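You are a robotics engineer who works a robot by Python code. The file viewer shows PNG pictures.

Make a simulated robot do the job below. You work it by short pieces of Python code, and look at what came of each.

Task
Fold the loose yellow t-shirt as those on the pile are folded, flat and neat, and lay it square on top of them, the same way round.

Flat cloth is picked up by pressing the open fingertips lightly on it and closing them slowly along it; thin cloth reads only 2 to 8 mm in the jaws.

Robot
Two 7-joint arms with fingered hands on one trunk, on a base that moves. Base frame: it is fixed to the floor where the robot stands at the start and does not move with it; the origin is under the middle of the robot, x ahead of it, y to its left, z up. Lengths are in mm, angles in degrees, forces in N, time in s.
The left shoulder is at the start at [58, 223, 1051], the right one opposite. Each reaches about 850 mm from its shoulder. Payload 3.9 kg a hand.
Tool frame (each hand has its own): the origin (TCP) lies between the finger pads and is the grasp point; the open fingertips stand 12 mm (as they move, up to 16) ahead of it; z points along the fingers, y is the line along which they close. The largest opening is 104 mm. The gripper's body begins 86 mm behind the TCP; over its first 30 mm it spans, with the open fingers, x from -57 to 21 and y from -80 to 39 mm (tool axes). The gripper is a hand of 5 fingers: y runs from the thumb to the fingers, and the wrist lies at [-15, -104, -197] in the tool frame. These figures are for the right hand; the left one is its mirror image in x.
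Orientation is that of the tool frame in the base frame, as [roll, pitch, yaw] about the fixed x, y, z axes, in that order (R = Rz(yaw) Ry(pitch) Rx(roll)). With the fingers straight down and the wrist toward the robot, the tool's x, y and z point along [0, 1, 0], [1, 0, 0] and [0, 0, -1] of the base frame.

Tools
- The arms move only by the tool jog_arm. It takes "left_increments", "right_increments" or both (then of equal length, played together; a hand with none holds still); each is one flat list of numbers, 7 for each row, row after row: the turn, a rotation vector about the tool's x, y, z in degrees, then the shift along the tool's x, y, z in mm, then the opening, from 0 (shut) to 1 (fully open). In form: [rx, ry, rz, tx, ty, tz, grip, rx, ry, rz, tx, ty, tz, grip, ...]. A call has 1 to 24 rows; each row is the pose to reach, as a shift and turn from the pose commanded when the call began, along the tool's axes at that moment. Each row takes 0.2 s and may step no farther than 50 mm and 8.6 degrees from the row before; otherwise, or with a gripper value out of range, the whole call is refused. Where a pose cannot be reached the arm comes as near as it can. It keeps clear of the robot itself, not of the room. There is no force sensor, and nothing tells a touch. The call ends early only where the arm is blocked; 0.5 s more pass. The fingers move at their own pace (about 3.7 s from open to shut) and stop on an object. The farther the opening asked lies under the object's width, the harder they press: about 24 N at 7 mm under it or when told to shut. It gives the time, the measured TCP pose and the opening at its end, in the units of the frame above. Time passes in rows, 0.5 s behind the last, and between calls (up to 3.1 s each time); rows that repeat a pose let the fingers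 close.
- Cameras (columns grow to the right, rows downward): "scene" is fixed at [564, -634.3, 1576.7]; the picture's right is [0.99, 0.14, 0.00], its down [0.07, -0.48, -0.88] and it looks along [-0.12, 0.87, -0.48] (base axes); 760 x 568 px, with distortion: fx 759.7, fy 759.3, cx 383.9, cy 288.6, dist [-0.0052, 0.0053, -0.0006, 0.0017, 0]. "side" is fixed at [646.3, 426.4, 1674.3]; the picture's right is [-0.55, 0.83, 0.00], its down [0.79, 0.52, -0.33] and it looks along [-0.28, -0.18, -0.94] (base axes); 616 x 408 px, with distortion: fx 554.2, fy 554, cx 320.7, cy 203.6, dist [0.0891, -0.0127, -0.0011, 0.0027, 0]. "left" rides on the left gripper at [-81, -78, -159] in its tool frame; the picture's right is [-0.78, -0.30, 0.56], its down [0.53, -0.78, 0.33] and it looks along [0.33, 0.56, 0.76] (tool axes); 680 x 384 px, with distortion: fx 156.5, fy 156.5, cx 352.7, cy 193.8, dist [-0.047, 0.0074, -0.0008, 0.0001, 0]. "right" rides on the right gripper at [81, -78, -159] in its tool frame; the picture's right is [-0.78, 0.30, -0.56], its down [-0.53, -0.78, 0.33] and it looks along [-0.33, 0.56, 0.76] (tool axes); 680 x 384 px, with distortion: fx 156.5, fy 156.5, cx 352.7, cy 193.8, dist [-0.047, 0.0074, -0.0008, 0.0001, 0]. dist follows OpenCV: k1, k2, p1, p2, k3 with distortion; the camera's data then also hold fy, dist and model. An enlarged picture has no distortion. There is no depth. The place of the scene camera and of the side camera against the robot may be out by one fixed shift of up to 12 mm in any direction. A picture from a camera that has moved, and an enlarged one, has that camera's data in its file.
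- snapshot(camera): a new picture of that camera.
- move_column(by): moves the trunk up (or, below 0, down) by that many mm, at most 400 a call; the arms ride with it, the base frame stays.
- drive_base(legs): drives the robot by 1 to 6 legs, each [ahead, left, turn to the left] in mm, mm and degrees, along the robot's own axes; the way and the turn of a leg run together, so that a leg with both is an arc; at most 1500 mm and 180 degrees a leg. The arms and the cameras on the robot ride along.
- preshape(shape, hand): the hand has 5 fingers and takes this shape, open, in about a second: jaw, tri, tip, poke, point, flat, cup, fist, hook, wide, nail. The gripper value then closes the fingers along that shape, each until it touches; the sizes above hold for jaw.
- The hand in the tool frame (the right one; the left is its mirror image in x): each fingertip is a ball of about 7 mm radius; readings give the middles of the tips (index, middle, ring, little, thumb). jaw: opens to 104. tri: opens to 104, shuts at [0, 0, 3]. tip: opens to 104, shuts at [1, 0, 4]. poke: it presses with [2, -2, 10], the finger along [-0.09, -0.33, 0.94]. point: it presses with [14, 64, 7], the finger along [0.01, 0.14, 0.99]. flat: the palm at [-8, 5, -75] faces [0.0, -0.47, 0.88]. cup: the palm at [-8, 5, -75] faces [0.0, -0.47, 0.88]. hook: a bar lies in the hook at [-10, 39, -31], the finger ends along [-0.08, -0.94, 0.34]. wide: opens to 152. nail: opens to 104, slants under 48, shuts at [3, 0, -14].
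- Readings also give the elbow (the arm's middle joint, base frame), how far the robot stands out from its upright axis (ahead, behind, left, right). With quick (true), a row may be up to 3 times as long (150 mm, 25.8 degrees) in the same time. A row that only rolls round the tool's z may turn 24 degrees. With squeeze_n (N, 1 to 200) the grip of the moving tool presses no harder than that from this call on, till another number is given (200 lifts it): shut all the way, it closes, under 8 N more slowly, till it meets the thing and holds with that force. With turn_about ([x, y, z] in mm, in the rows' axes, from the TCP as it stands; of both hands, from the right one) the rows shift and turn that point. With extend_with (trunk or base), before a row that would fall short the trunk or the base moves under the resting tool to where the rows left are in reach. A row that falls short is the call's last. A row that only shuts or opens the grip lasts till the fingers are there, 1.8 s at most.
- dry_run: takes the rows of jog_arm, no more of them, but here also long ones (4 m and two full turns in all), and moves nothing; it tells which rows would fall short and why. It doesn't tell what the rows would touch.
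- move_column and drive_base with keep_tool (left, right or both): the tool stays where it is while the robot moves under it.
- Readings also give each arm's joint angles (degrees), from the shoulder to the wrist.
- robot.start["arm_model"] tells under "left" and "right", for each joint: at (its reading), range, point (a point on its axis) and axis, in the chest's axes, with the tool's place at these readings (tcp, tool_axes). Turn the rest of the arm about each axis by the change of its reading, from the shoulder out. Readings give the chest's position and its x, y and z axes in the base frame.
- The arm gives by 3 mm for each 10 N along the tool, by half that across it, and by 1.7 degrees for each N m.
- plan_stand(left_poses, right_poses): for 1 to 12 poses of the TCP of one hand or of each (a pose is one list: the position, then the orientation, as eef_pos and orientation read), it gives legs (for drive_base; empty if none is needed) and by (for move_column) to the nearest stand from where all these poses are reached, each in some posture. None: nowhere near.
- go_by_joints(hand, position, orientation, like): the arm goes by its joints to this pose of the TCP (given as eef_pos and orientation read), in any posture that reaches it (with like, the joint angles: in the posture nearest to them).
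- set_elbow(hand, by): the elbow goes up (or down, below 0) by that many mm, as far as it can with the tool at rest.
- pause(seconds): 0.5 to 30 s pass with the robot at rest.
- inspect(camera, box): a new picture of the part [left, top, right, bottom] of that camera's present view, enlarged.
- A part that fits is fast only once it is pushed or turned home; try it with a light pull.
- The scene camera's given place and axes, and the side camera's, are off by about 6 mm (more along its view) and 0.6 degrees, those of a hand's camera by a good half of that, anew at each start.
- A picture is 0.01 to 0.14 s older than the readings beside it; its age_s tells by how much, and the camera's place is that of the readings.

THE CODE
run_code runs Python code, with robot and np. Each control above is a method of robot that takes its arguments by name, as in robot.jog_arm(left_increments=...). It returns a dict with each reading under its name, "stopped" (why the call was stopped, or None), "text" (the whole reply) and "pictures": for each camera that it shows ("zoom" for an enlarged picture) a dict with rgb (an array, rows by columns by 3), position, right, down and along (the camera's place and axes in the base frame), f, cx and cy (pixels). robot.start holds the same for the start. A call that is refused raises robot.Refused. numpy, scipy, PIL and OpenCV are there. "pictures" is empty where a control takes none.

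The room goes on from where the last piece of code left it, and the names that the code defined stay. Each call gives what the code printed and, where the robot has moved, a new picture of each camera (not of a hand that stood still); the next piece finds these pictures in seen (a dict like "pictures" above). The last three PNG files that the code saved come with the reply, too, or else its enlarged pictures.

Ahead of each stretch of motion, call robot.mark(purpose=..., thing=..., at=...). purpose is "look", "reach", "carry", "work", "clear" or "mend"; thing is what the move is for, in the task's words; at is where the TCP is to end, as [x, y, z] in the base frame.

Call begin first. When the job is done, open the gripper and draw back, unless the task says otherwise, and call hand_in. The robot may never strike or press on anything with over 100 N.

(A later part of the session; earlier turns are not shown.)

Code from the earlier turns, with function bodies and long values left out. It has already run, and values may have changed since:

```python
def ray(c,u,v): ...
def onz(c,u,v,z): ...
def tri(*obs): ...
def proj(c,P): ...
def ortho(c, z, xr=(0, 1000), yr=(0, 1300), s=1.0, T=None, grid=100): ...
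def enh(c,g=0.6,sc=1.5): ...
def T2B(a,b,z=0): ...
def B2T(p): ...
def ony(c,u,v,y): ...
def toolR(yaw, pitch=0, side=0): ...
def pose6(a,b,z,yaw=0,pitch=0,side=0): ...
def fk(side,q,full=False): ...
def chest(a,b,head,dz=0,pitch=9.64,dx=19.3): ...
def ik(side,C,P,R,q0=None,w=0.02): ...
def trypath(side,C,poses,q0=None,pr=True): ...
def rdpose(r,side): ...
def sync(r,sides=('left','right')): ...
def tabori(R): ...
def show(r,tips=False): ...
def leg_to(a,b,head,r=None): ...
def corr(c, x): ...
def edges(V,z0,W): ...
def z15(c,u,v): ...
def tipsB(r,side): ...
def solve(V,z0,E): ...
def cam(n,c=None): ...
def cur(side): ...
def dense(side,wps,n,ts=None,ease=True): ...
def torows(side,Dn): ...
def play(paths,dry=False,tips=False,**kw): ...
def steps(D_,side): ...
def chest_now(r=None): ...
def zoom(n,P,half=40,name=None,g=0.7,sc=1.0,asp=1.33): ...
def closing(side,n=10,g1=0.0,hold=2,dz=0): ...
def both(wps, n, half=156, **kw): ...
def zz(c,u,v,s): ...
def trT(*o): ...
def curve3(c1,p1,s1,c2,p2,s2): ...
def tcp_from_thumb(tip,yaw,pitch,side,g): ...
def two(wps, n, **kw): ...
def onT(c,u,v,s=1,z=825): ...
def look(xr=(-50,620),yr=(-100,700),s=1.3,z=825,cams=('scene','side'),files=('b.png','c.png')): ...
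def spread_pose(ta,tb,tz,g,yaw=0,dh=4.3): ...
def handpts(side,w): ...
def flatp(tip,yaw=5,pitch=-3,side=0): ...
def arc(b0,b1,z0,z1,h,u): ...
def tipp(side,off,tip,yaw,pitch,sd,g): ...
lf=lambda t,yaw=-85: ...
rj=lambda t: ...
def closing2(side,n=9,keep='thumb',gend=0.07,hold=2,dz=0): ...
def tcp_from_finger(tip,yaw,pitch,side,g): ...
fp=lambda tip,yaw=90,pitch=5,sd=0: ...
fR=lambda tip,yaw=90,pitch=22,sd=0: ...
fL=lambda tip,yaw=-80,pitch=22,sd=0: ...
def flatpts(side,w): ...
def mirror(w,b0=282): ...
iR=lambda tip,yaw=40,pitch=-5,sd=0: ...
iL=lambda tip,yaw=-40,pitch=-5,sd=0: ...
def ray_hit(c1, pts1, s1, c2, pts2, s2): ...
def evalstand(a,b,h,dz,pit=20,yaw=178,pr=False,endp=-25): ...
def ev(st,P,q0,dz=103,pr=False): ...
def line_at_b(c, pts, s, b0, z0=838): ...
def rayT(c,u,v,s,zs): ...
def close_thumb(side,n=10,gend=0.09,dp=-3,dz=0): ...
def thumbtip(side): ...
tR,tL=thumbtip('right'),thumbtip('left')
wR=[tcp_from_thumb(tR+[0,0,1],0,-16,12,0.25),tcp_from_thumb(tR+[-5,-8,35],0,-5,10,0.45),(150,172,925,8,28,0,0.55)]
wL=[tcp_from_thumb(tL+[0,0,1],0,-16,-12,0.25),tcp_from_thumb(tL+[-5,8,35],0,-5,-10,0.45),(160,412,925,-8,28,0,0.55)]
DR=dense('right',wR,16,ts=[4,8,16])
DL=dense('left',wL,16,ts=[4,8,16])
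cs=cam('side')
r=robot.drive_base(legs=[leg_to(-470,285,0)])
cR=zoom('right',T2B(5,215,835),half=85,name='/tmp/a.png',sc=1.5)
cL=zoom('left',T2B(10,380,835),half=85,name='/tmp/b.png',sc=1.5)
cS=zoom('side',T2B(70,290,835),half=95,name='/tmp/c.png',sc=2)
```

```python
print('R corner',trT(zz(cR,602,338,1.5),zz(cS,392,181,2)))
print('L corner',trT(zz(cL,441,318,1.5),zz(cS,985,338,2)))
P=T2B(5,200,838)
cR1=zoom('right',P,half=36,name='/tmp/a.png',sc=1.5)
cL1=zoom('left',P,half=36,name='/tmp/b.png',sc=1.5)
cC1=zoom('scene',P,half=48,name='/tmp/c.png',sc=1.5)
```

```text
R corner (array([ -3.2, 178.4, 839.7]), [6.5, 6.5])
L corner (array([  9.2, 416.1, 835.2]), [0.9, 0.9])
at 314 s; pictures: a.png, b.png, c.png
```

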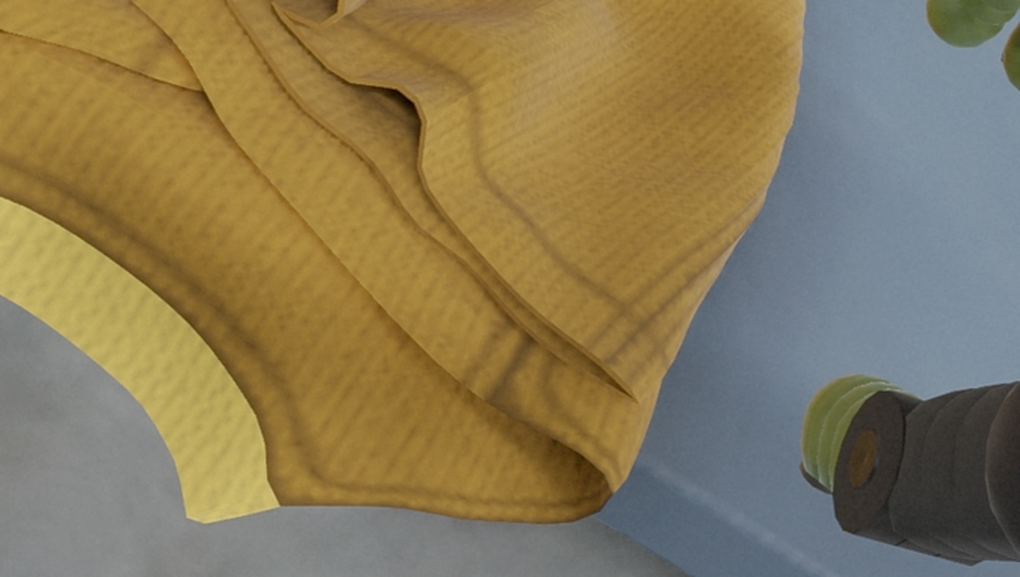

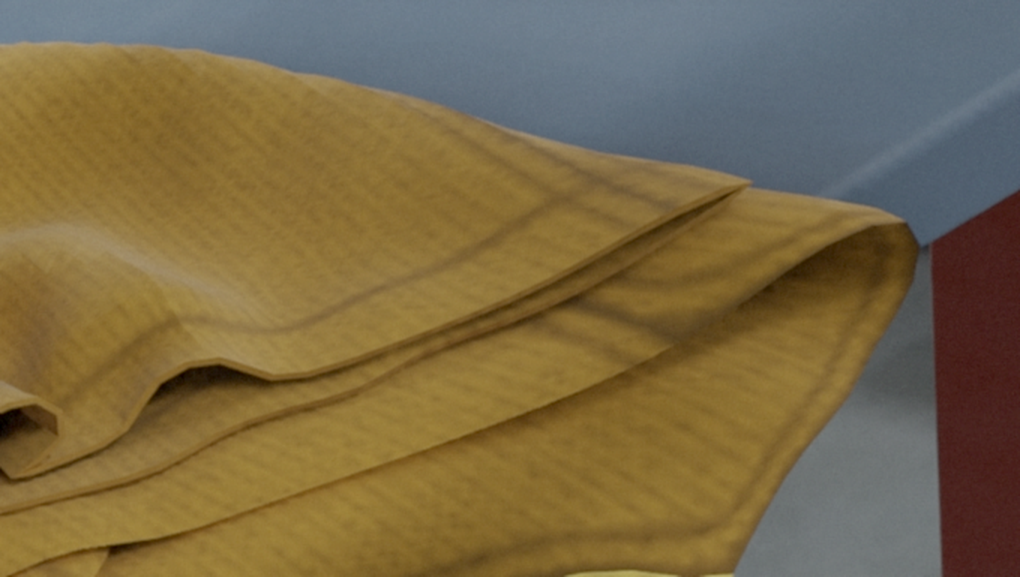

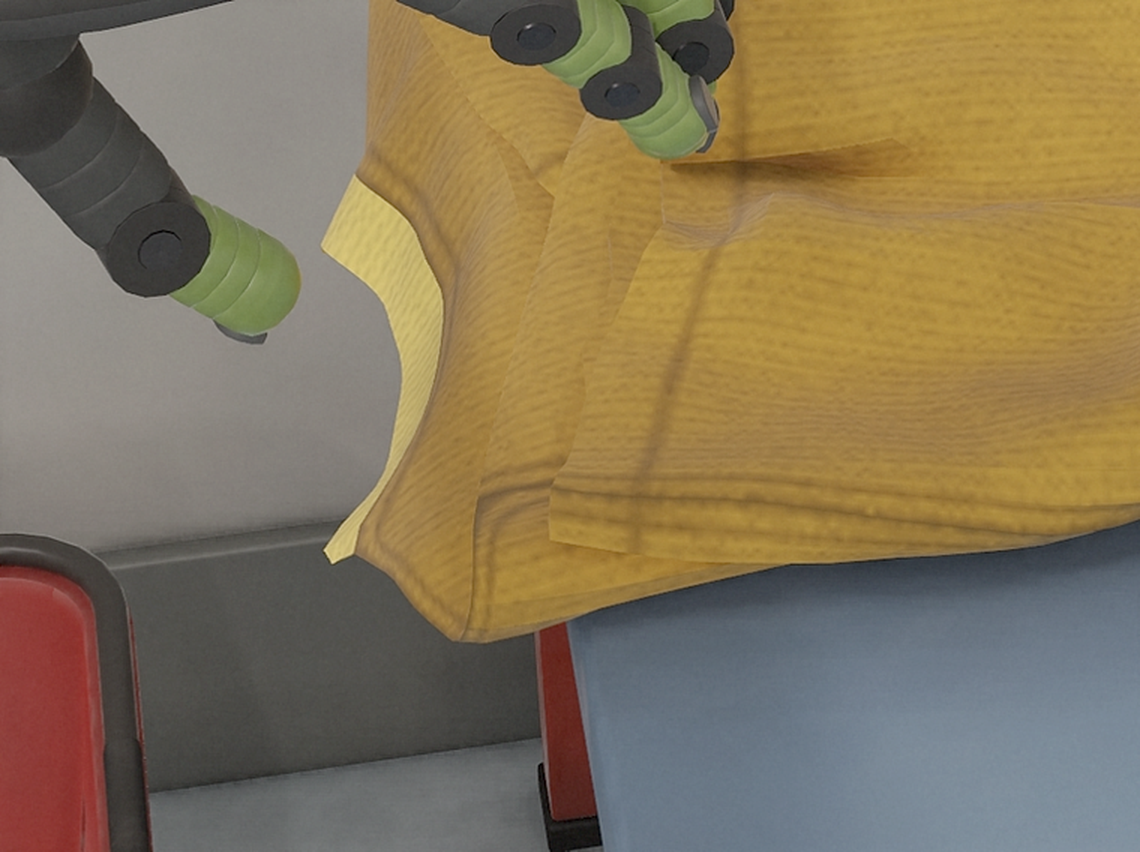

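```python
print('R corner RL',trT(zz(cR1,637,401,1.5),zz(cL1,750,183,1.5)))
print('R corner RC',trT(zz(cR1,637,401,1.5),zz(cC1,550,540,1.5)))
print('R corner 3',trT(zz(cR1,637,401,1.5),zz(cL1,750,183,1.5),zz(cC1,550,540,1.5)))
print('stitch cross',trT(zz(cR1,630,308,1.5),zz(cL1,560,200,1.5)))
print('arch top',trT(zz(cR1,412,92,1.5),zz(cL1,218,360,1.5)))
print('shoulder seam on flap',trT(zz(cR1,470,392,1.5),zz(cL1,672,348,1.5)))
print('fold tip',trT(zz(cR1,612,490,1.5),zz(cL1,905,225,1.5)))
print('sleeve crossing',trT(zz(cR1,205,92,1.5),zz(cL1,108,548,1.5)))
P=T2B(12,398,838)
cR2=zoom('right',P,half=36,name='/tmp/a.png',sc=1.5)
cL2=zoom('left',P,half=36,name='/tmp/b.png',sc=1.5)
cS2=zoom('side',P,half=36,name='/tmp/c.png',sc=1.5)
```

```text
R corner RL (array([ -3.8, 170.4, 839.5]), [0.2, 0.2])
R corner RC (array([ -2.8, 170.6, 839.2]), [0.8, 0.8])
R corner 3 (array([ -3.1, 170.4, 839.4]), [0.7, 0.4, 0.9])
stitch cross (array([ 15. , 179.7, 838.9]), [0.2, 0.2])
arch top (array([ 13. , 239.7, 854.7]), [1.0, 1.0])
shoulder seam on flap (array([-16.9, 198.1, 833.7]), [0.4, 0.4])
fold tip (array([-17.4, 165.7, 831.4]), [0.1, 0.1])
sleeve crossing (array([ 10.4, 269.7, 830.6]), [0.7, 0.7])
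at 314 s; pictures: a.png, b.png, c.png
```

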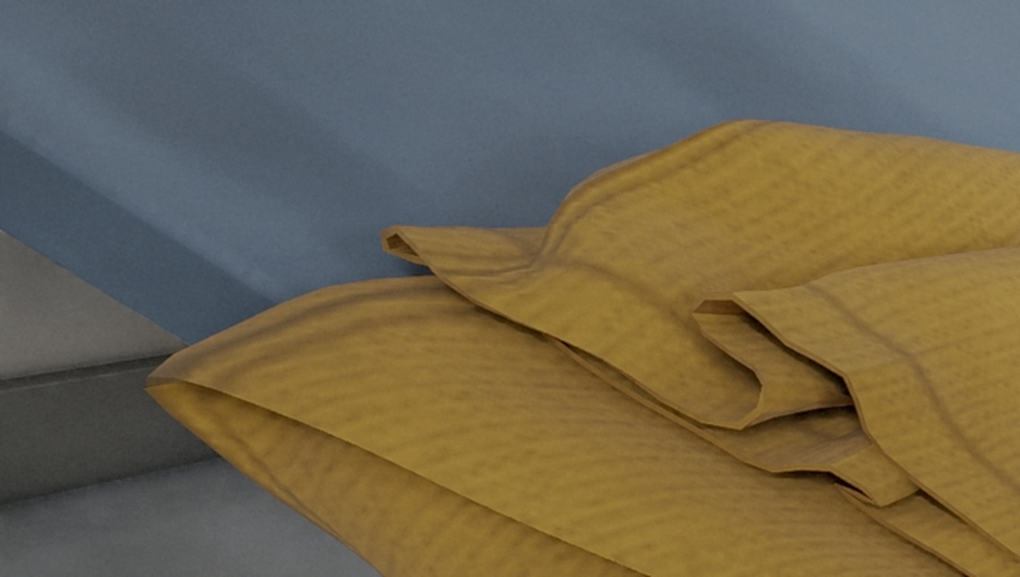

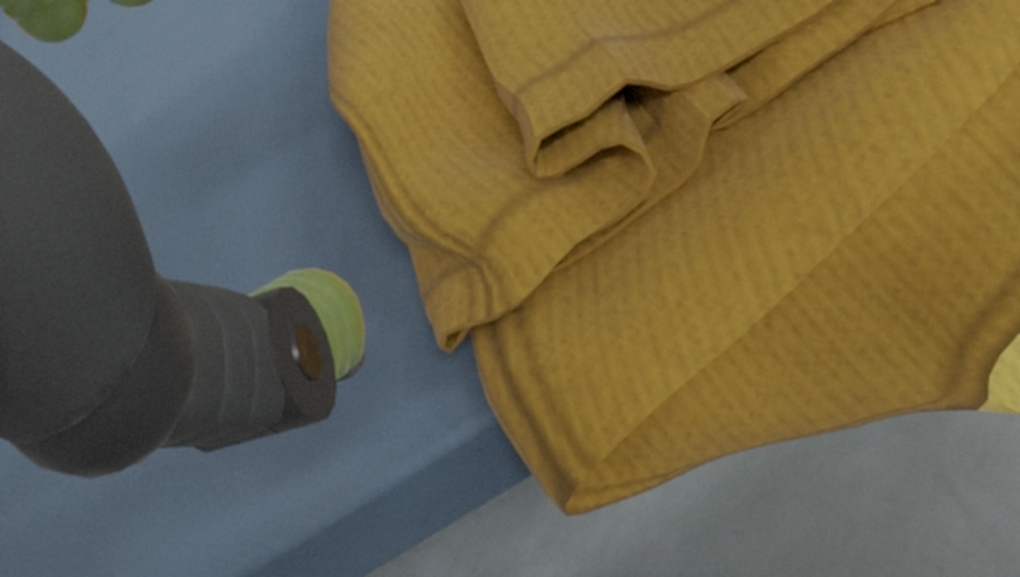

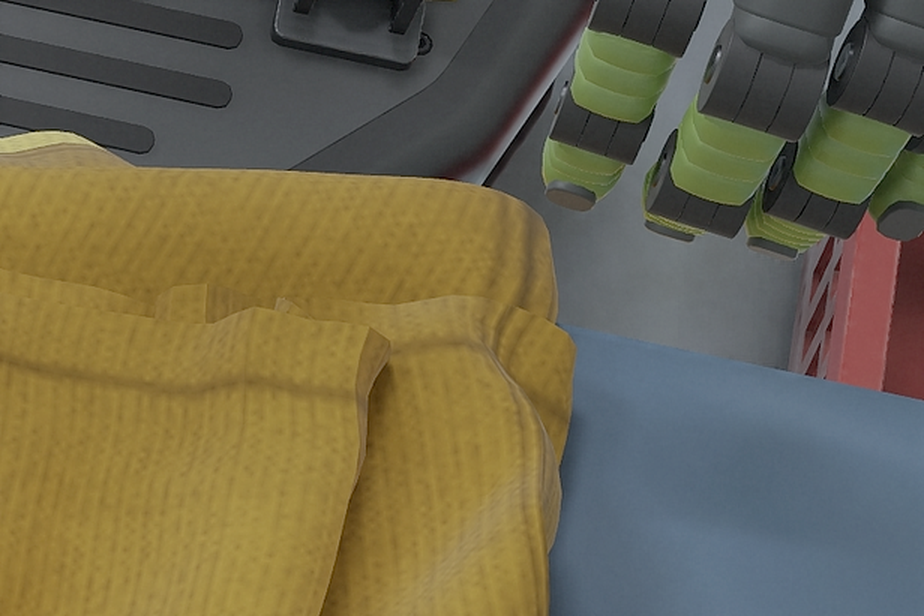

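```python
print('L corner',trT(zz(cR2,384,240,1.5),zz(cL2,448,350,1.5)))
print('L corner 3',trT(zz(cR2,384,240,1.5),zz(cL2,448,350,1.5),zz(cS2,574,340,1.5)))
print('stitch cross',trT(zz(cR2,538,262,1.5),zz(cL2,475,265,1.5)))
print('seam at hem',trT(zz(cR2,440,278,1.5),zz(cL2,492,320,1.5)))
print('layers part',trT(zz(cR2,545,335,1.5),zz(cL2,553,272,1.5)))
print('S top',trT(zz(cR2,695,313,1.5),zz(cL2,535,175,1.5)))
print('S bottom',trT(zz(cR2,742,428,1.5),zz(cL2,648,195,1.5)))
print('shoulder tip',trT(zz(cR2,147,385,1.5),zz(cL2,568,513,1.5)))
print('billow top',trT(zz(cR2,745,122,1.5),zz(cL2,333,100,1.5)))
print('collar tip L',trT(zz(cR,177,258,1.5),zz(cL,697,349,1.5)),'R',trT(zz(cR,420,391,1.5),zz(cL,968,197,1.5)))
o=look(xr=(-80,280),yr=(110,470),s=2.5,z=838,cams=('side',),files=('/tmp/c.png',))
```

```text
L corner (array([  8.6, 416. , 835.5]), [0.6, 0.6])
L corner 3 (array([ 10.8, 418.1, 833.3]), [0.6, 1.3, 1.1])
stitch cross (array([ 18.4, 402. , 841. ]), [0.6, 0.6])
seam at hem (array([  6. , 403.9, 838.6]), [0.8, 0.8])
layers part (array([  7.4, 388.3, 839.2]), [0.7, 0.7])
S top (array([ 24.3, 381. , 846.3]), [0.8, 0.8])
S bottom (array([ 19.1, 365.1, 832.3]), [0.8, 0.8])
shoulder tip (array([-22.7, 410.9, 817.9]), [0.9, 0.9])
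billow top (array([ 62.7, 412.1, 860.9]), [2.2, 2.2])
collar tip L (array([-33.7, 328.6, 784.7]), [0.7, 0.7]) R (array([-40.1, 222.8, 798.8]), [0.6, 0.6])
at 314 s; pictures: c.png
```

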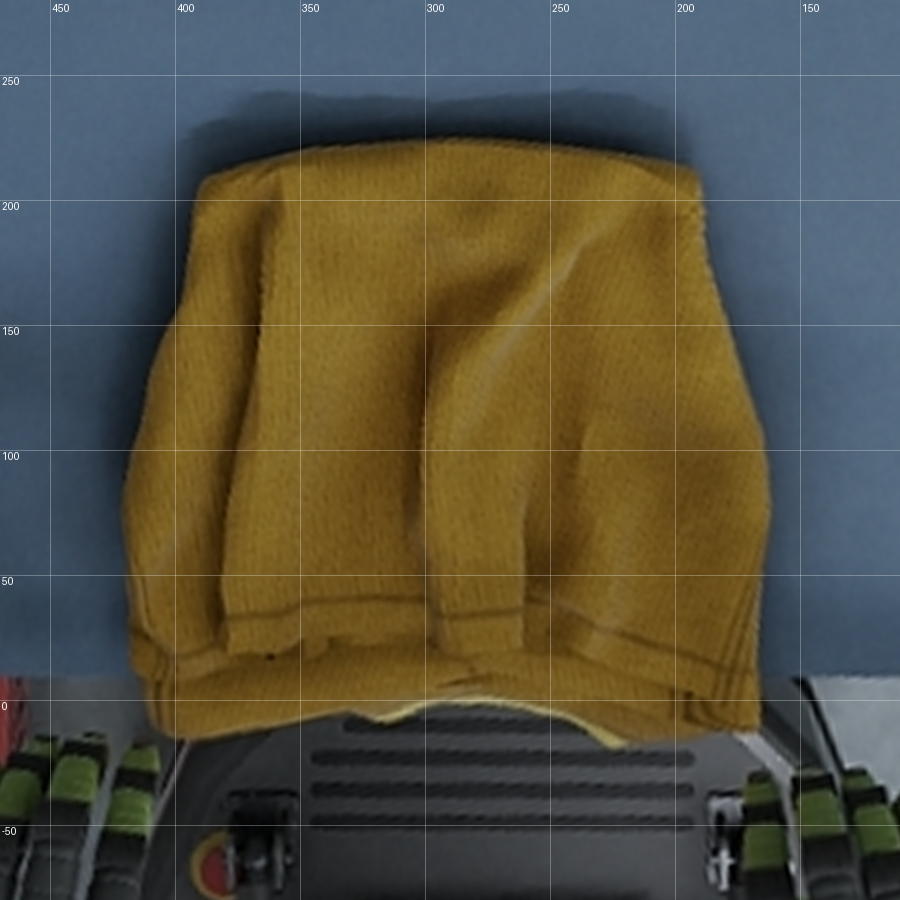

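```python
gR=tcp_from_thumb((-12,186,829),4,13,0,0.26);gL=tcp_from_thumb((-4.5,401,830.5),-4,13,0,0.24)
print(handpts('right',gR));print(handpts('left',gL))
up=lambda w,dz,da=0,db=0:[w[0]+da,w[1]+db,w[2]+dz]+list(w[3:])
DR=dense('right',[up(gR,30,-3),gR],13,ts=[7,13]);DL=dense('left',[up(gL,30,-3),gL],13,ts=[7,13])
print(steps(DR,'right'),steps(DL,'left'))
robot.mark(purpose='mend',thing='yellow t-shirt hem corners',at=[float(x) for x in T2B(*gR[:3])])
r=play({'left':DL,'right':DR},tips=True)
print(B2T(tipsB(r,'right')[4]),B2T(tipsB(r,'right')[0]),B2T(tipsB(r,'left')[4]),B2T(tipsB(r,'left')[0]))
c1=zoom('right',T2B(5,186,835),half=36,name='/tmp/a.png',sc=1.3)
c2=zoom('left',T2B(10,401,835),half=36,name='/tmp/b.png',sc=1.3)
c3=zoom('scene',T2B(5,186,835),half=48,name='/tmp/c.png',sc=1.3)
```

```text
{'index': array([ 29., 195., 837.]), 'middle': array([ 30., 178., 837.]), 'ring': array([ 30., 161., 841.]), 'little': array([ 30., 146., 854.]), 'thumb': array([-12., 186., 829.]), 'midDIP': array([ 41., 179., 854.]), 'litPIP': array([ 35., 141., 878.]), 'midPIP': array([ 43., 179., 884.]), 'thumbIP': array([-28., 185., 846.]), 'thumbMP': array([-45., 184., 876.]), 'cam': array([-109.,  260.,  974.]), 'wrist': array([-136.,  162., 1005.])}
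{'index': array([ 34., 392., 839.]), 'middle': array([ 35., 409., 839.]), 'ring': array([ 36., 426., 842.]), 'little': array([ 36., 441., 855.]), 'thumb': array([ -4., 401., 830.]), 'midDIP': array([ 47., 408., 856.]), 'litPIP': array([ 41., 446., 879.]), 'midPIP': array([ 49., 408., 885.]), 'thumbIP': array([-21., 402., 847.]), 'thumbMP': array([-38., 403., 877.]), 'cam': array([-103.,  327.,  975.]), 'wrist': array([-130.,  425., 1006.])}
(np.float64(11.0), np.float64(3.0)) (np.float64(10.0), np.float64(2.9))
t 316.9 stopped None base [-470.  285.] 0.2 chest [-484.  284. 1159.] pitch 3.0
  left [ 13.9 399.3 839. ] [-4.  13.2  0.1] w 24.4 dev [-0.2 -0.5  1.1] q [  88.   39. -114.  119.   18.  -69.  101.] elb [-180.  699. 1126.]
    tips [[-6.4, 18.4, 3.7], [10.6, 19.5, 3.6], [28.0, 19.5, -0.7], [43.0, 23.2, -11.6], [-0.9, -19.2, 2.9]]
  right [  7.8 187.2 836. ] [ 4.1 13.  -0. ] w 26.0 dev [ 0.1 -0.1 -0.7] q [  82.   37. -108.  119.   17.  -73.   98.] elb [-178. -123. 1100.]
    tips [[5.7, 20.9, 4.0], [-11.0, 19.8, 4.2], [-29.2, 21.1, -0.4], [-43.5, 23.2, -12.3], [0.3, -20.8, 2.7]]
[-11.86671976 186.13203335 828.69021889] [ 28.56612956 194.44415126 836.80399678] [ -4.12493607 399.68387528 831.79072466] [ 32.19008409 391.61740037 839.58824305]
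at 317 s; pictures: scene, right, left, side, a.png, b.png, c.png
```

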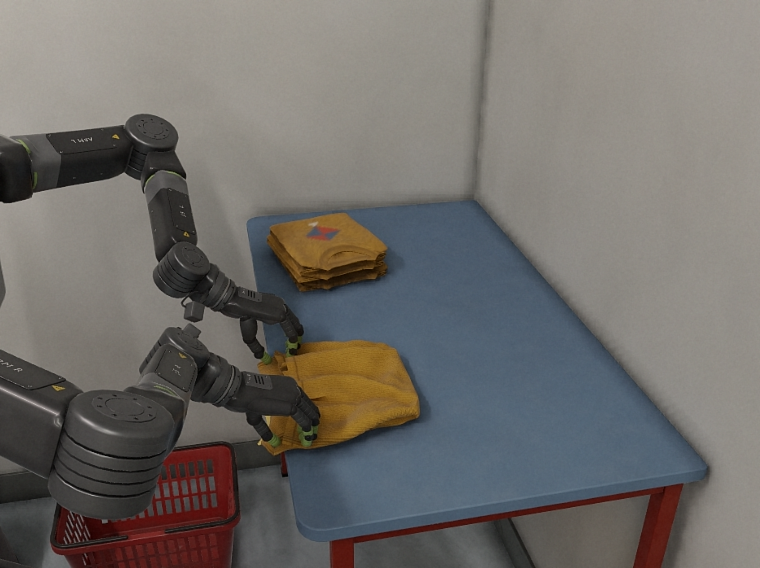

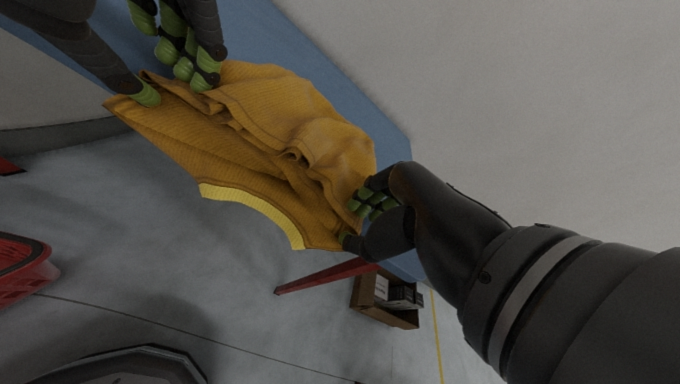

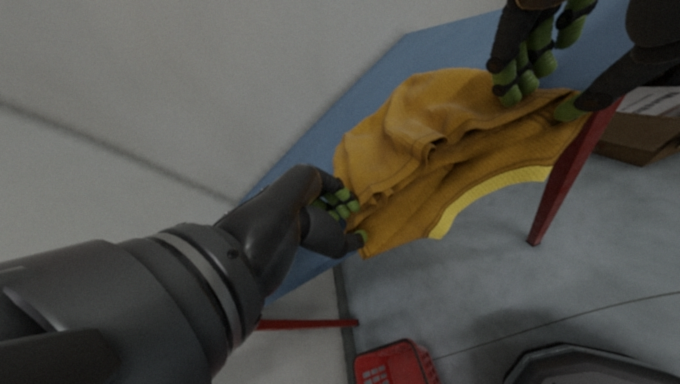

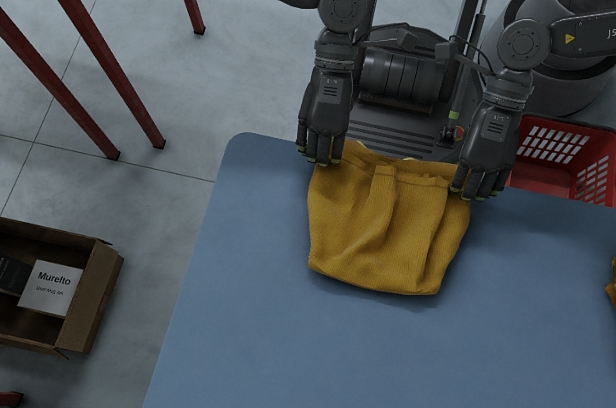

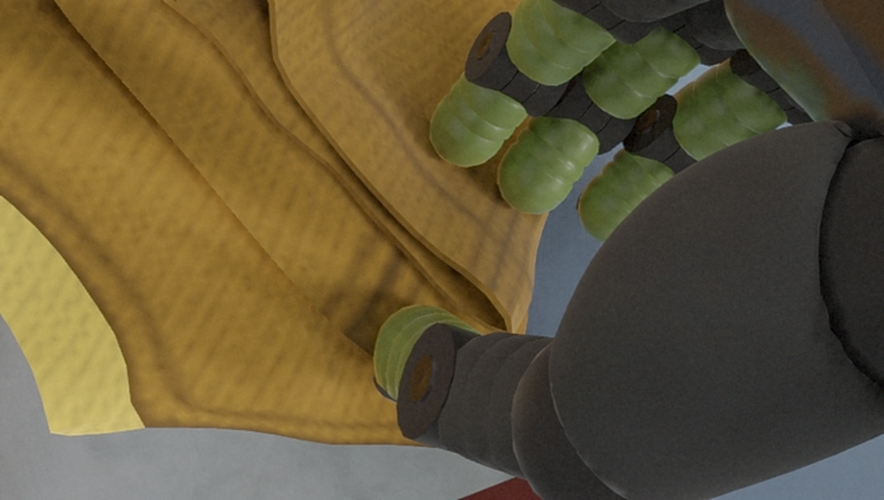

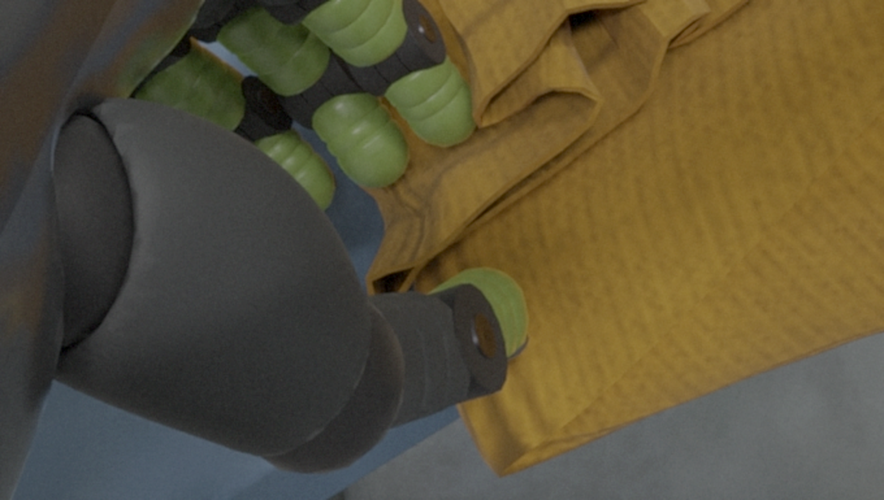

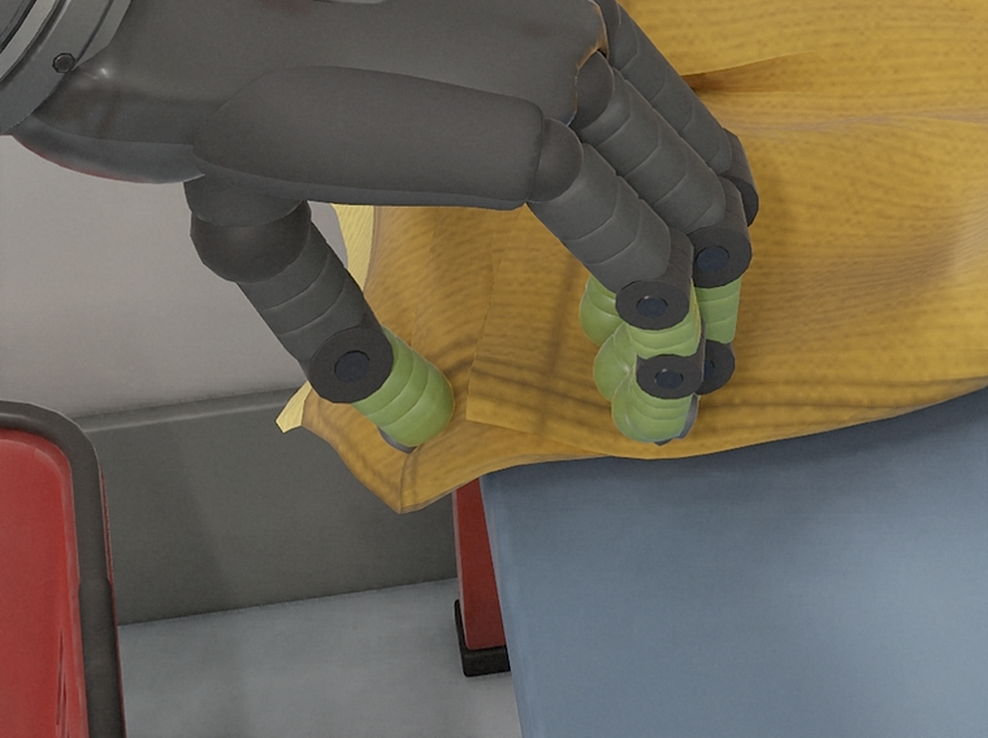

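```python
print(trT(zz(c1,508,330,1.3),zz(c3,467,420,1.3)))
c4=zoom('left',T2B(5,186,835),half=30,name='/tmp/a.png',sc=1.3)
c5=zoom('right',T2B(10,401,835),half=30,name='/tmp/b.png',sc=1.3)
```

```text
(array([ -2.3, 170.7, 836.3]), [0.1, 0.1])
at 317 s; pictures: a.png, b.png
```

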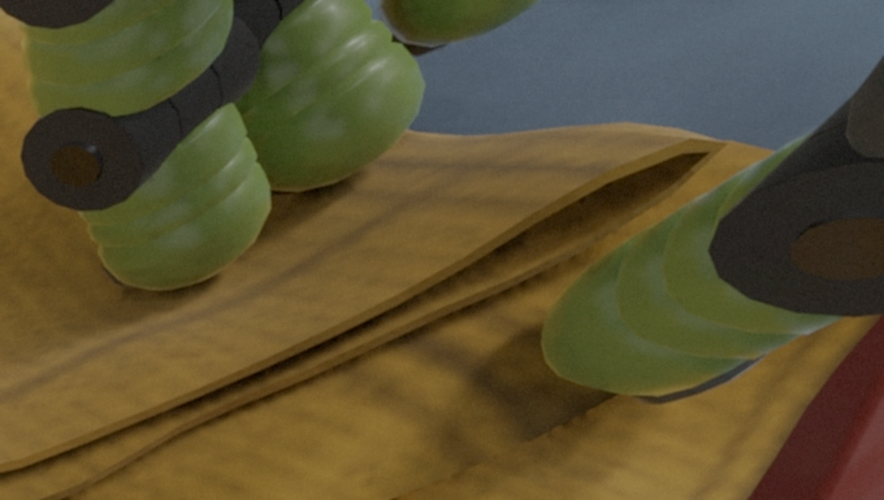

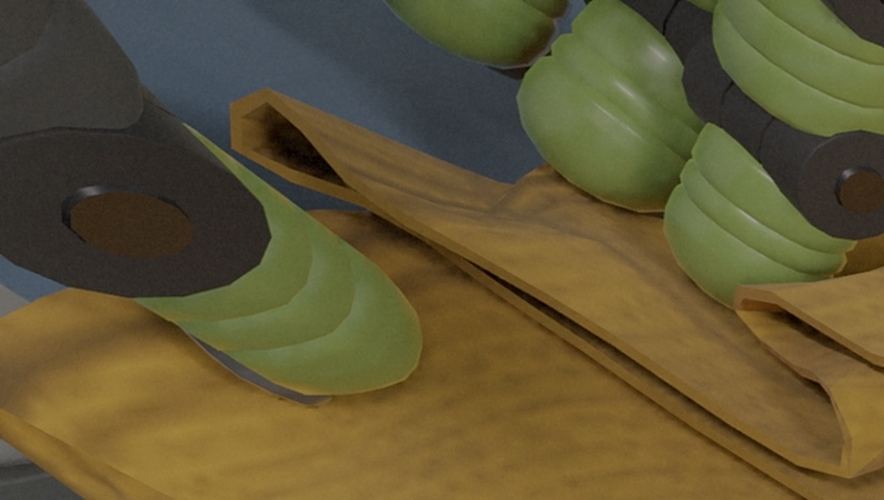

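```python
def rake(side,t0,t1,zf0,zf1,yaw,n=8,gend=0.05,hold=2):
    g0=cur(side)[6];out=[]
    for k in range(1,n+1):
        g=g0*(1-k/n);ge=max(g,gend);t=np.array(t0)+(np.array(t1)-np.array(t0))*min(k/2,1);zf=zf0+(zf1-zf0)*k/n
        p=np.degrees(np.arcsin((zf-t[2])/(104*ge+15)));v=tcp_from_thumb(t,yaw,p,0,ge);v[6]=g;out.append(v)
    return np.array(out+[out[-1]]*hold)
DR=rake('right',(-12,186,829),(-12,186,826.5),836.5,835,4);DL=rake('left',(-4.5,401,830.5),(-4.5,401,831),839,838,-4)
print(DR.round(1),steps(DR,'right'),steps(DL,'left'))
r=play({'left':DL,'right':DR},squeeze_n=16)
wR=cur('right');wL=cur('left')
DR=dense('right',[(wR[0]+14,wR[1]-3,880,4,18,0,0)],6);DL=dense('left',[(wL[0]+14,wL[1]+3,884,-4,18,0,0)],6)
r=play({'left':DL,'right':DR},tips=True)
c4=zoom('left',T2B(10,186,860),half=40,name='/tmp/a.png',sc=1.3)
c5=zoom('right',T2B(15,401,860),half=40,name='/tmp/b.png',sc=1.3)
```

```text
[[ 6.100e+00  1.873e+02  8.350e+02  4.000e+00  1.280e+01  0.000e+00
   2.000e-01]
 [ 4.100e+00  1.871e+02  8.342e+02  4.000e+00  1.580e+01  0.000e+00
   2.000e-01]
 [ 2.300e+00  1.870e+02  8.341e+02  4.000e+00  1.720e+01  0.000e+00
   2.000e-01]
 [ 5.000e-01  1.869e+02  8.340e+02  4.000e+00  1.890e+01  0.000e+00
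   1.000e-01]
 [-1.400e+00  1.867e+02  8.338e+02  4.000e+00  2.110e+01  0.000e+00
   1.000e-01]
 [-3.300e+00  1.866e+02  8.337e+02  4.000e+00  2.410e+01  0.000e+00
   1.000e-01]
 [-4.200e+00  1.865e+02  8.336e+02  4.000e+00  2.550e+01  0.000e+00
   0.000e+00]
 [-4.100e+00  1.866e+02  8.335e+02  4.000e+00  2.490e+01  0.000e+00
   0.000e+00]
 [-4.100e+00  1.866e+02  8.335e+02  4.000e+00  2.490e+01  0.000e+00
   0.000e+00]
 [-4.100e+00  1.866e+02  8.335e+02  4.000e+00  2.490e+01  0.000e+00
   0.000e+00]] (np.float64(2.3), np.float64(3.0)) (np.float64(1.7), np.float64(2.3))
t 319.5 stopped None base [-470.  285.] 0.2 chest [-483.  284. 1159.] pitch 3.0
  left [  4.7 400.7 837. ] [-3.9 20.5 -0. ] w 8.1 dev [ 0.7  0.6 -0.3] q [  84.   40. -116.  122.    5.  -74.  107.] elb [-186.  703. 1110.]
  right [ -3.2 187.1 833.6] [ 4.1 25.2  0. ] w 9.2 dev [0.7 0.8 0.1] q [  77.   38. -112.  122.   -3.  -80.  106.] elb [-186. -125. 1075.]
t 321.1 stopped None base [-470.  285.] 0.2 chest [-483.  284. 1159.] pitch 3.0
  left [ 18.1 403.7 883.5] [-3.9 17.9  0.1] w 6.2 dev [ 0.1  0.4 -0.5] q [  91.   42. -113.  124.   17.  -72.  101.] elb [-188.  711. 1143.]
    tips [[-6.8, 11.0, 4.3], [11.1, 9.0, 3.0], [26.5, 5.2, -0.2], [42.5, 8.4, -11.9], [-1.1, -2.3, 1.2]]
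  right [ 10.9 184.  880.1] [ 4.2 17.8 -0.1] w 9.2 dev [0.8 0.8 0.1] q [  86.   39. -107.  124.   16.  -76.   98.] elb [-182. -132. 1120.]
    tips [[5.9, 12.3, 3.6], [-9.4, 11.0, 4.0], [-27.9, 7.1, 0.0], [-42.6, 8.1, -12.2], [2.6, -3.4, 0.2]]
at 321 s; pictures: scene, right, left, side, a.png, b.png
```

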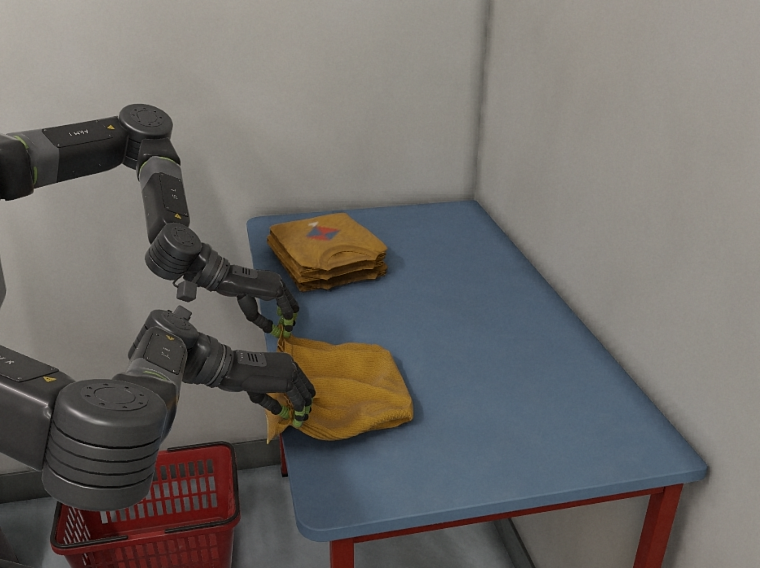

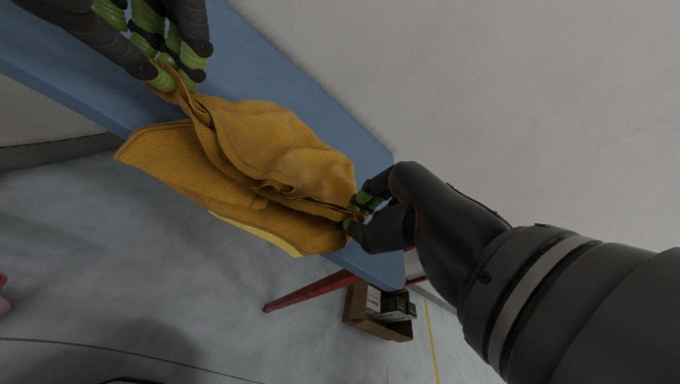

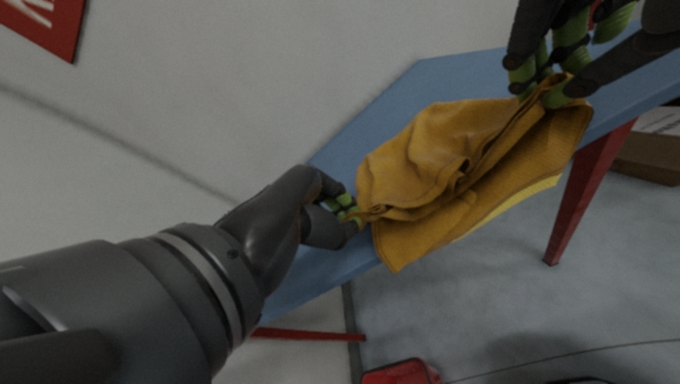

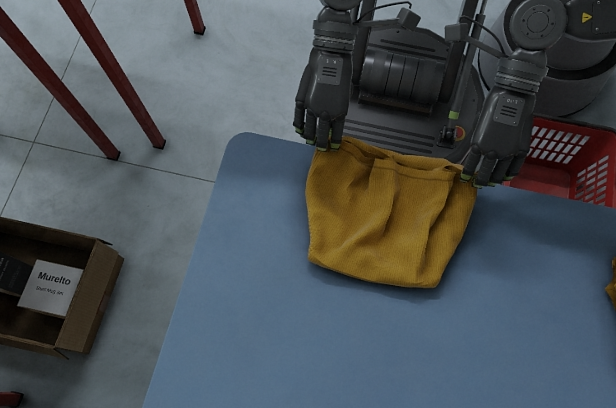

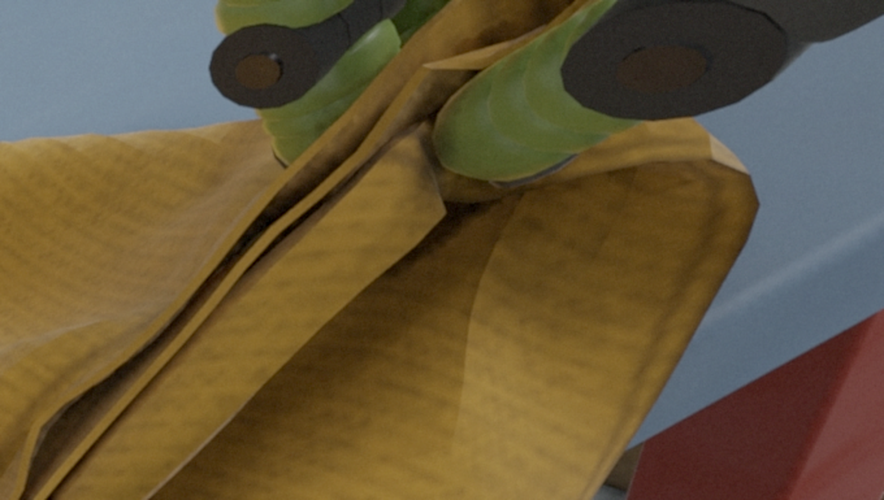

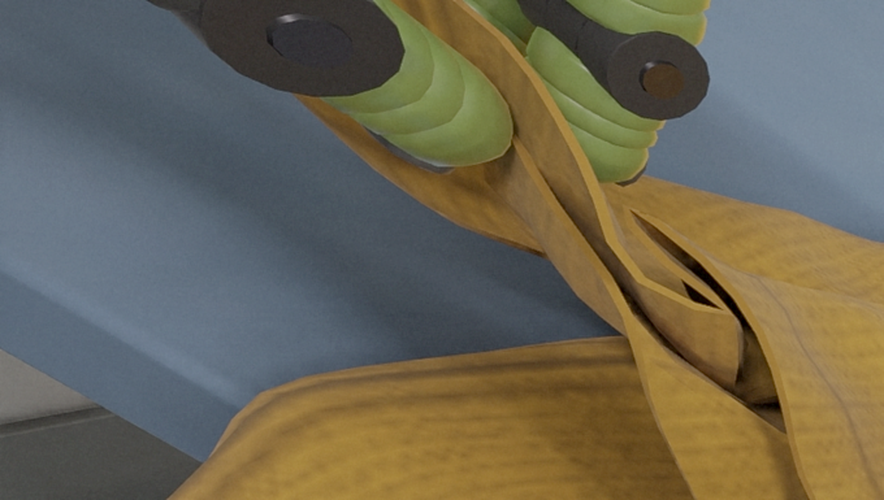

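```python
w1=tcp_from_thumb((24,184,858),4,50,0,0.07);w1[6]=0
wL=cur('left')
DR=dense('right',[w1],8);DL=dense('left',[(wL[0]+14,wL[1],880,-4,18,0,0)],8)
op=[tcp_from_thumb((24,184,858),4,50,0,g) for g in (0.12,0.16,0.19,0.19)]
DR=np.vstack([DR,op]);DL=np.vstack([DL,[DL[-1]]*4])
print(handpts('right',op[-1]),steps(DR,'right'))
r=play({'left':DL,'right':DR},tips=True)
c4=zoom('left',T2B(24,186,856),half=36,name='/tmp/a.png',sc=1.3)
c1=zoom('right',T2B(24,186,856),half=40,name='/tmp/b.png',sc=1.3)
c3=zoom('scene',T2B(24,186,850),half=48,name='/tmp/c.png',sc=1.3)
```

```text
{'index': array([ 47., 192., 884.]), 'middle': array([ 48., 175., 884.]), 'ring': array([ 46., 157., 887.]), 'little': array([ 39., 142., 896.]), 'thumb': array([ 24., 184., 858.]), 'midDIP': array([ 47., 175., 904.]), 'litPIP': array([ 28., 136., 918.]), 'midPIP': array([ 32., 174., 930.]), 'thumbIP': array([  1., 182., 861.]), 'thumbMP': array([-32., 180., 874.]), 'cam': array([-144.,  253.,  916.]), 'wrist': array([-183.,  154.,  920.])} (np.float64(3.4), np.float64(5.0))
t 327.4 stopped None base [-470.  285.] 0.2 chest [-483.  284. 1159.] pitch 3.0
  left [ 32.6 403.6 879.9] [-3.9 17.9  0.1] w 6.4 dev [ 0.6  0.5 -0.1] q [  92.   40. -114.  120.   18.  -70.  101.] elb [-184.  706. 1145.]
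    tips [[-6.0, 11.6, 4.2], [11.1, 9.0, 3.0], [26.5, 5.2, -0.2], [42.5, 8.4, -11.9], [-1.1, -1.5, 0.0]]
  right [ 34.  184.9 873.1] [ 4.3 50.1 -0.2] w 19.3 dev [ 1.   0.7 -0.1] q [  72.   36. -116.  117.  -33.  -87.  114.] elb [-191. -119. 1053.]
    tips [[5.6, 16.7, 4.0], [-10.8, 17.2, 3.9], [-28.3, 16.7, 0.1], [-43.1, 19.7, -12.1], [0.2, -17.7, 3.2]]
at 328 s; pictures: scene, right, left, side, a.png, b.png, c.png
```

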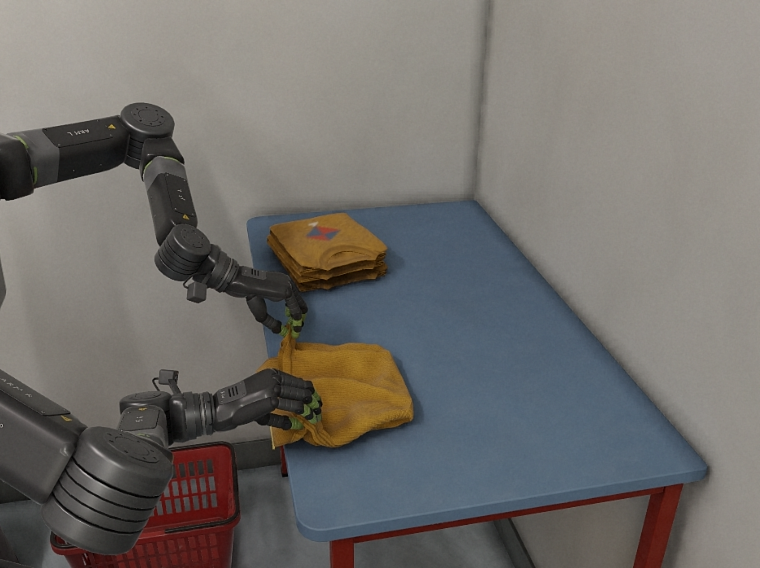

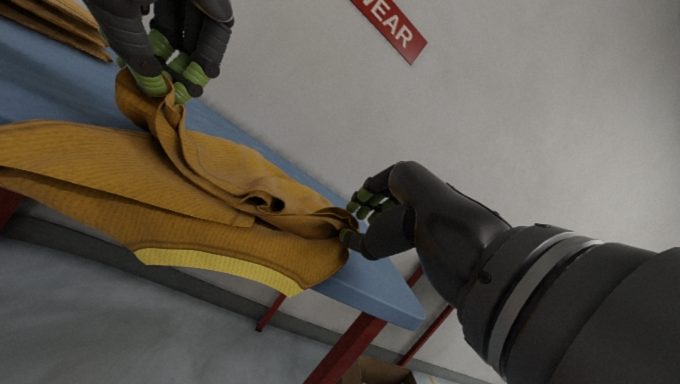

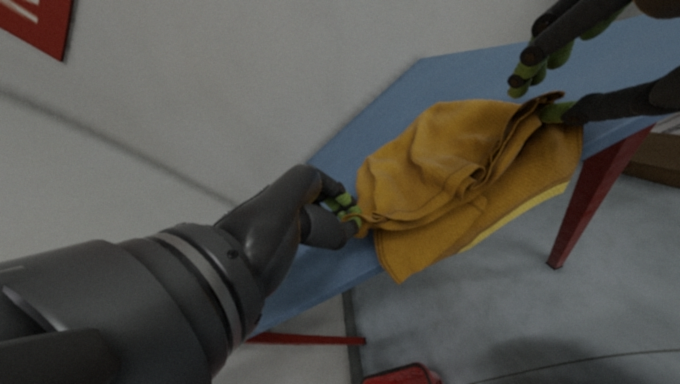

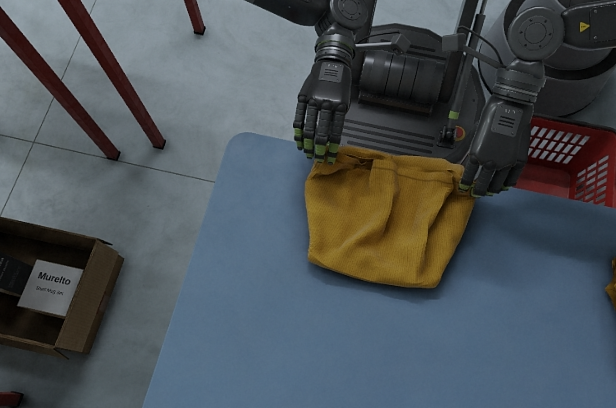

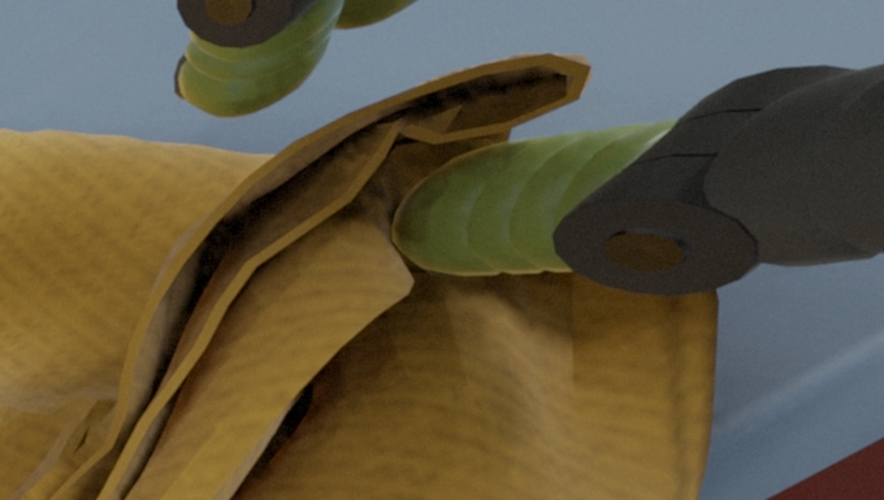

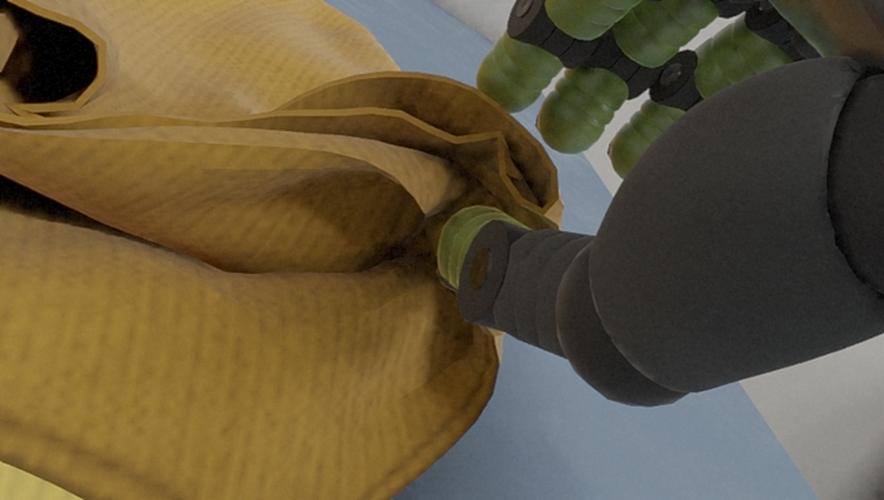

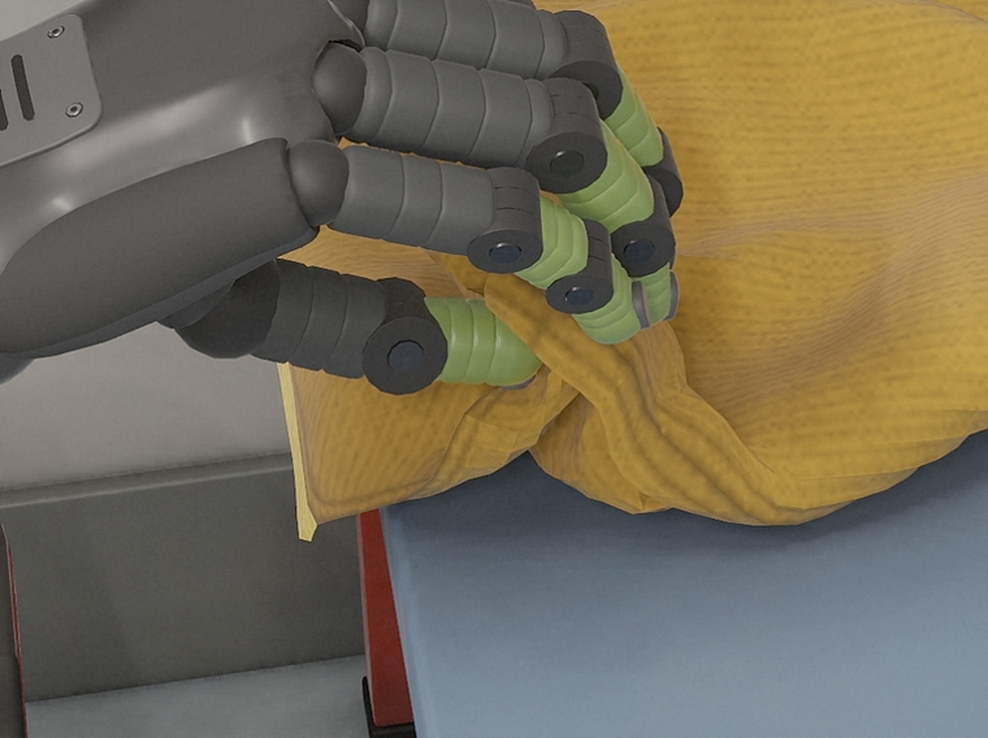

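```python
rows=[tcp_from_thumb((23.5,183,862),4,50,0,0.19),tcp_from_thumb((24,182,868),4,50,0,0.18),tcp_from_thumb((25,182,874),4,50,0,0.14),tcp_from_thumb((26,182,878),4,50,0,0.09)]
w=tcp_from_thumb((26,182,880),4,50,0,0.05);w[6]=0;rows+=[w,w,w]
r=play({'right':np.array(rows)},squeeze_n=16)
wR=cur('right');wL=cur('left')
DR=dense('right',[(60,176,935,4,30,0,0)],7);DL=dense('left',[(60,410,935,-4,22,0,0)],7)
r=play({'left':DL,'right':DR},tips=True)
c4=zoom('left',T2B(55,178,915),half=44,name='/tmp/a.png',sc=1.3)
c3=zoom('scene',T2B(55,178,890),half=70,name='/tmp/c.png',sc=1.3)
```

```text
t 333.2 stopped None base [-470.  285.] 0.2 chest [-483.  284. 1159.] pitch 3.0
  left [ 32.6 403.6 879.9] [-3.9 17.9  0.1] w 6.4 dev [ 0.6  0.5 -0.1] q [  92.   40. -114.  120.   18.  -70.  101.] elb [-184.  706. 1145.]
  right [ 31.3 182.7 889.3] [ 4.3 50.1 -0.2] w 0.0 dev [ 0.9  0.8 -0.4] q [  74.   37. -116.  120.  -31.  -88.  112.] elb [-189. -124. 1063.]
t 335.2 stopped None base [-470.  285.] 0.2 chest [-483.  284. 1160.] pitch 3.0
  left [ 61.  410.1 934.3] [-3.8 21.7 -0.1] w 6.4 dev [ 0.9  0.5 -0.7] q [  96.   42. -110.  120.   21.  -68.   96.] elb [-191.  714. 1168.]
    tips [[-6.0, 11.6, 4.2], [11.1, 9.0, 3.0], [26.5, 5.2, -0.2], [42.5, 8.4, -11.9], [-1.1, -1.5, 0.0]]
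  right [ 60.9 175.8 935.1] [ 4.2 29.9 -0.1] w 0.0 dev [0.9 0.1 0.1] q [  89.   41. -106.  121.    7.  -74.   99.] elb [-186. -140. 1135.]
    tips [[7.6, 4.6, 4.2], [-10.5, 3.3, 3.4], [-27.6, 3.5, 0.7], [-42.7, 6.2, -12.7], [-0.1, -1.1, 1.1]]
at 336 s; pictures: scene, right, left, side, a.png, c.png
```

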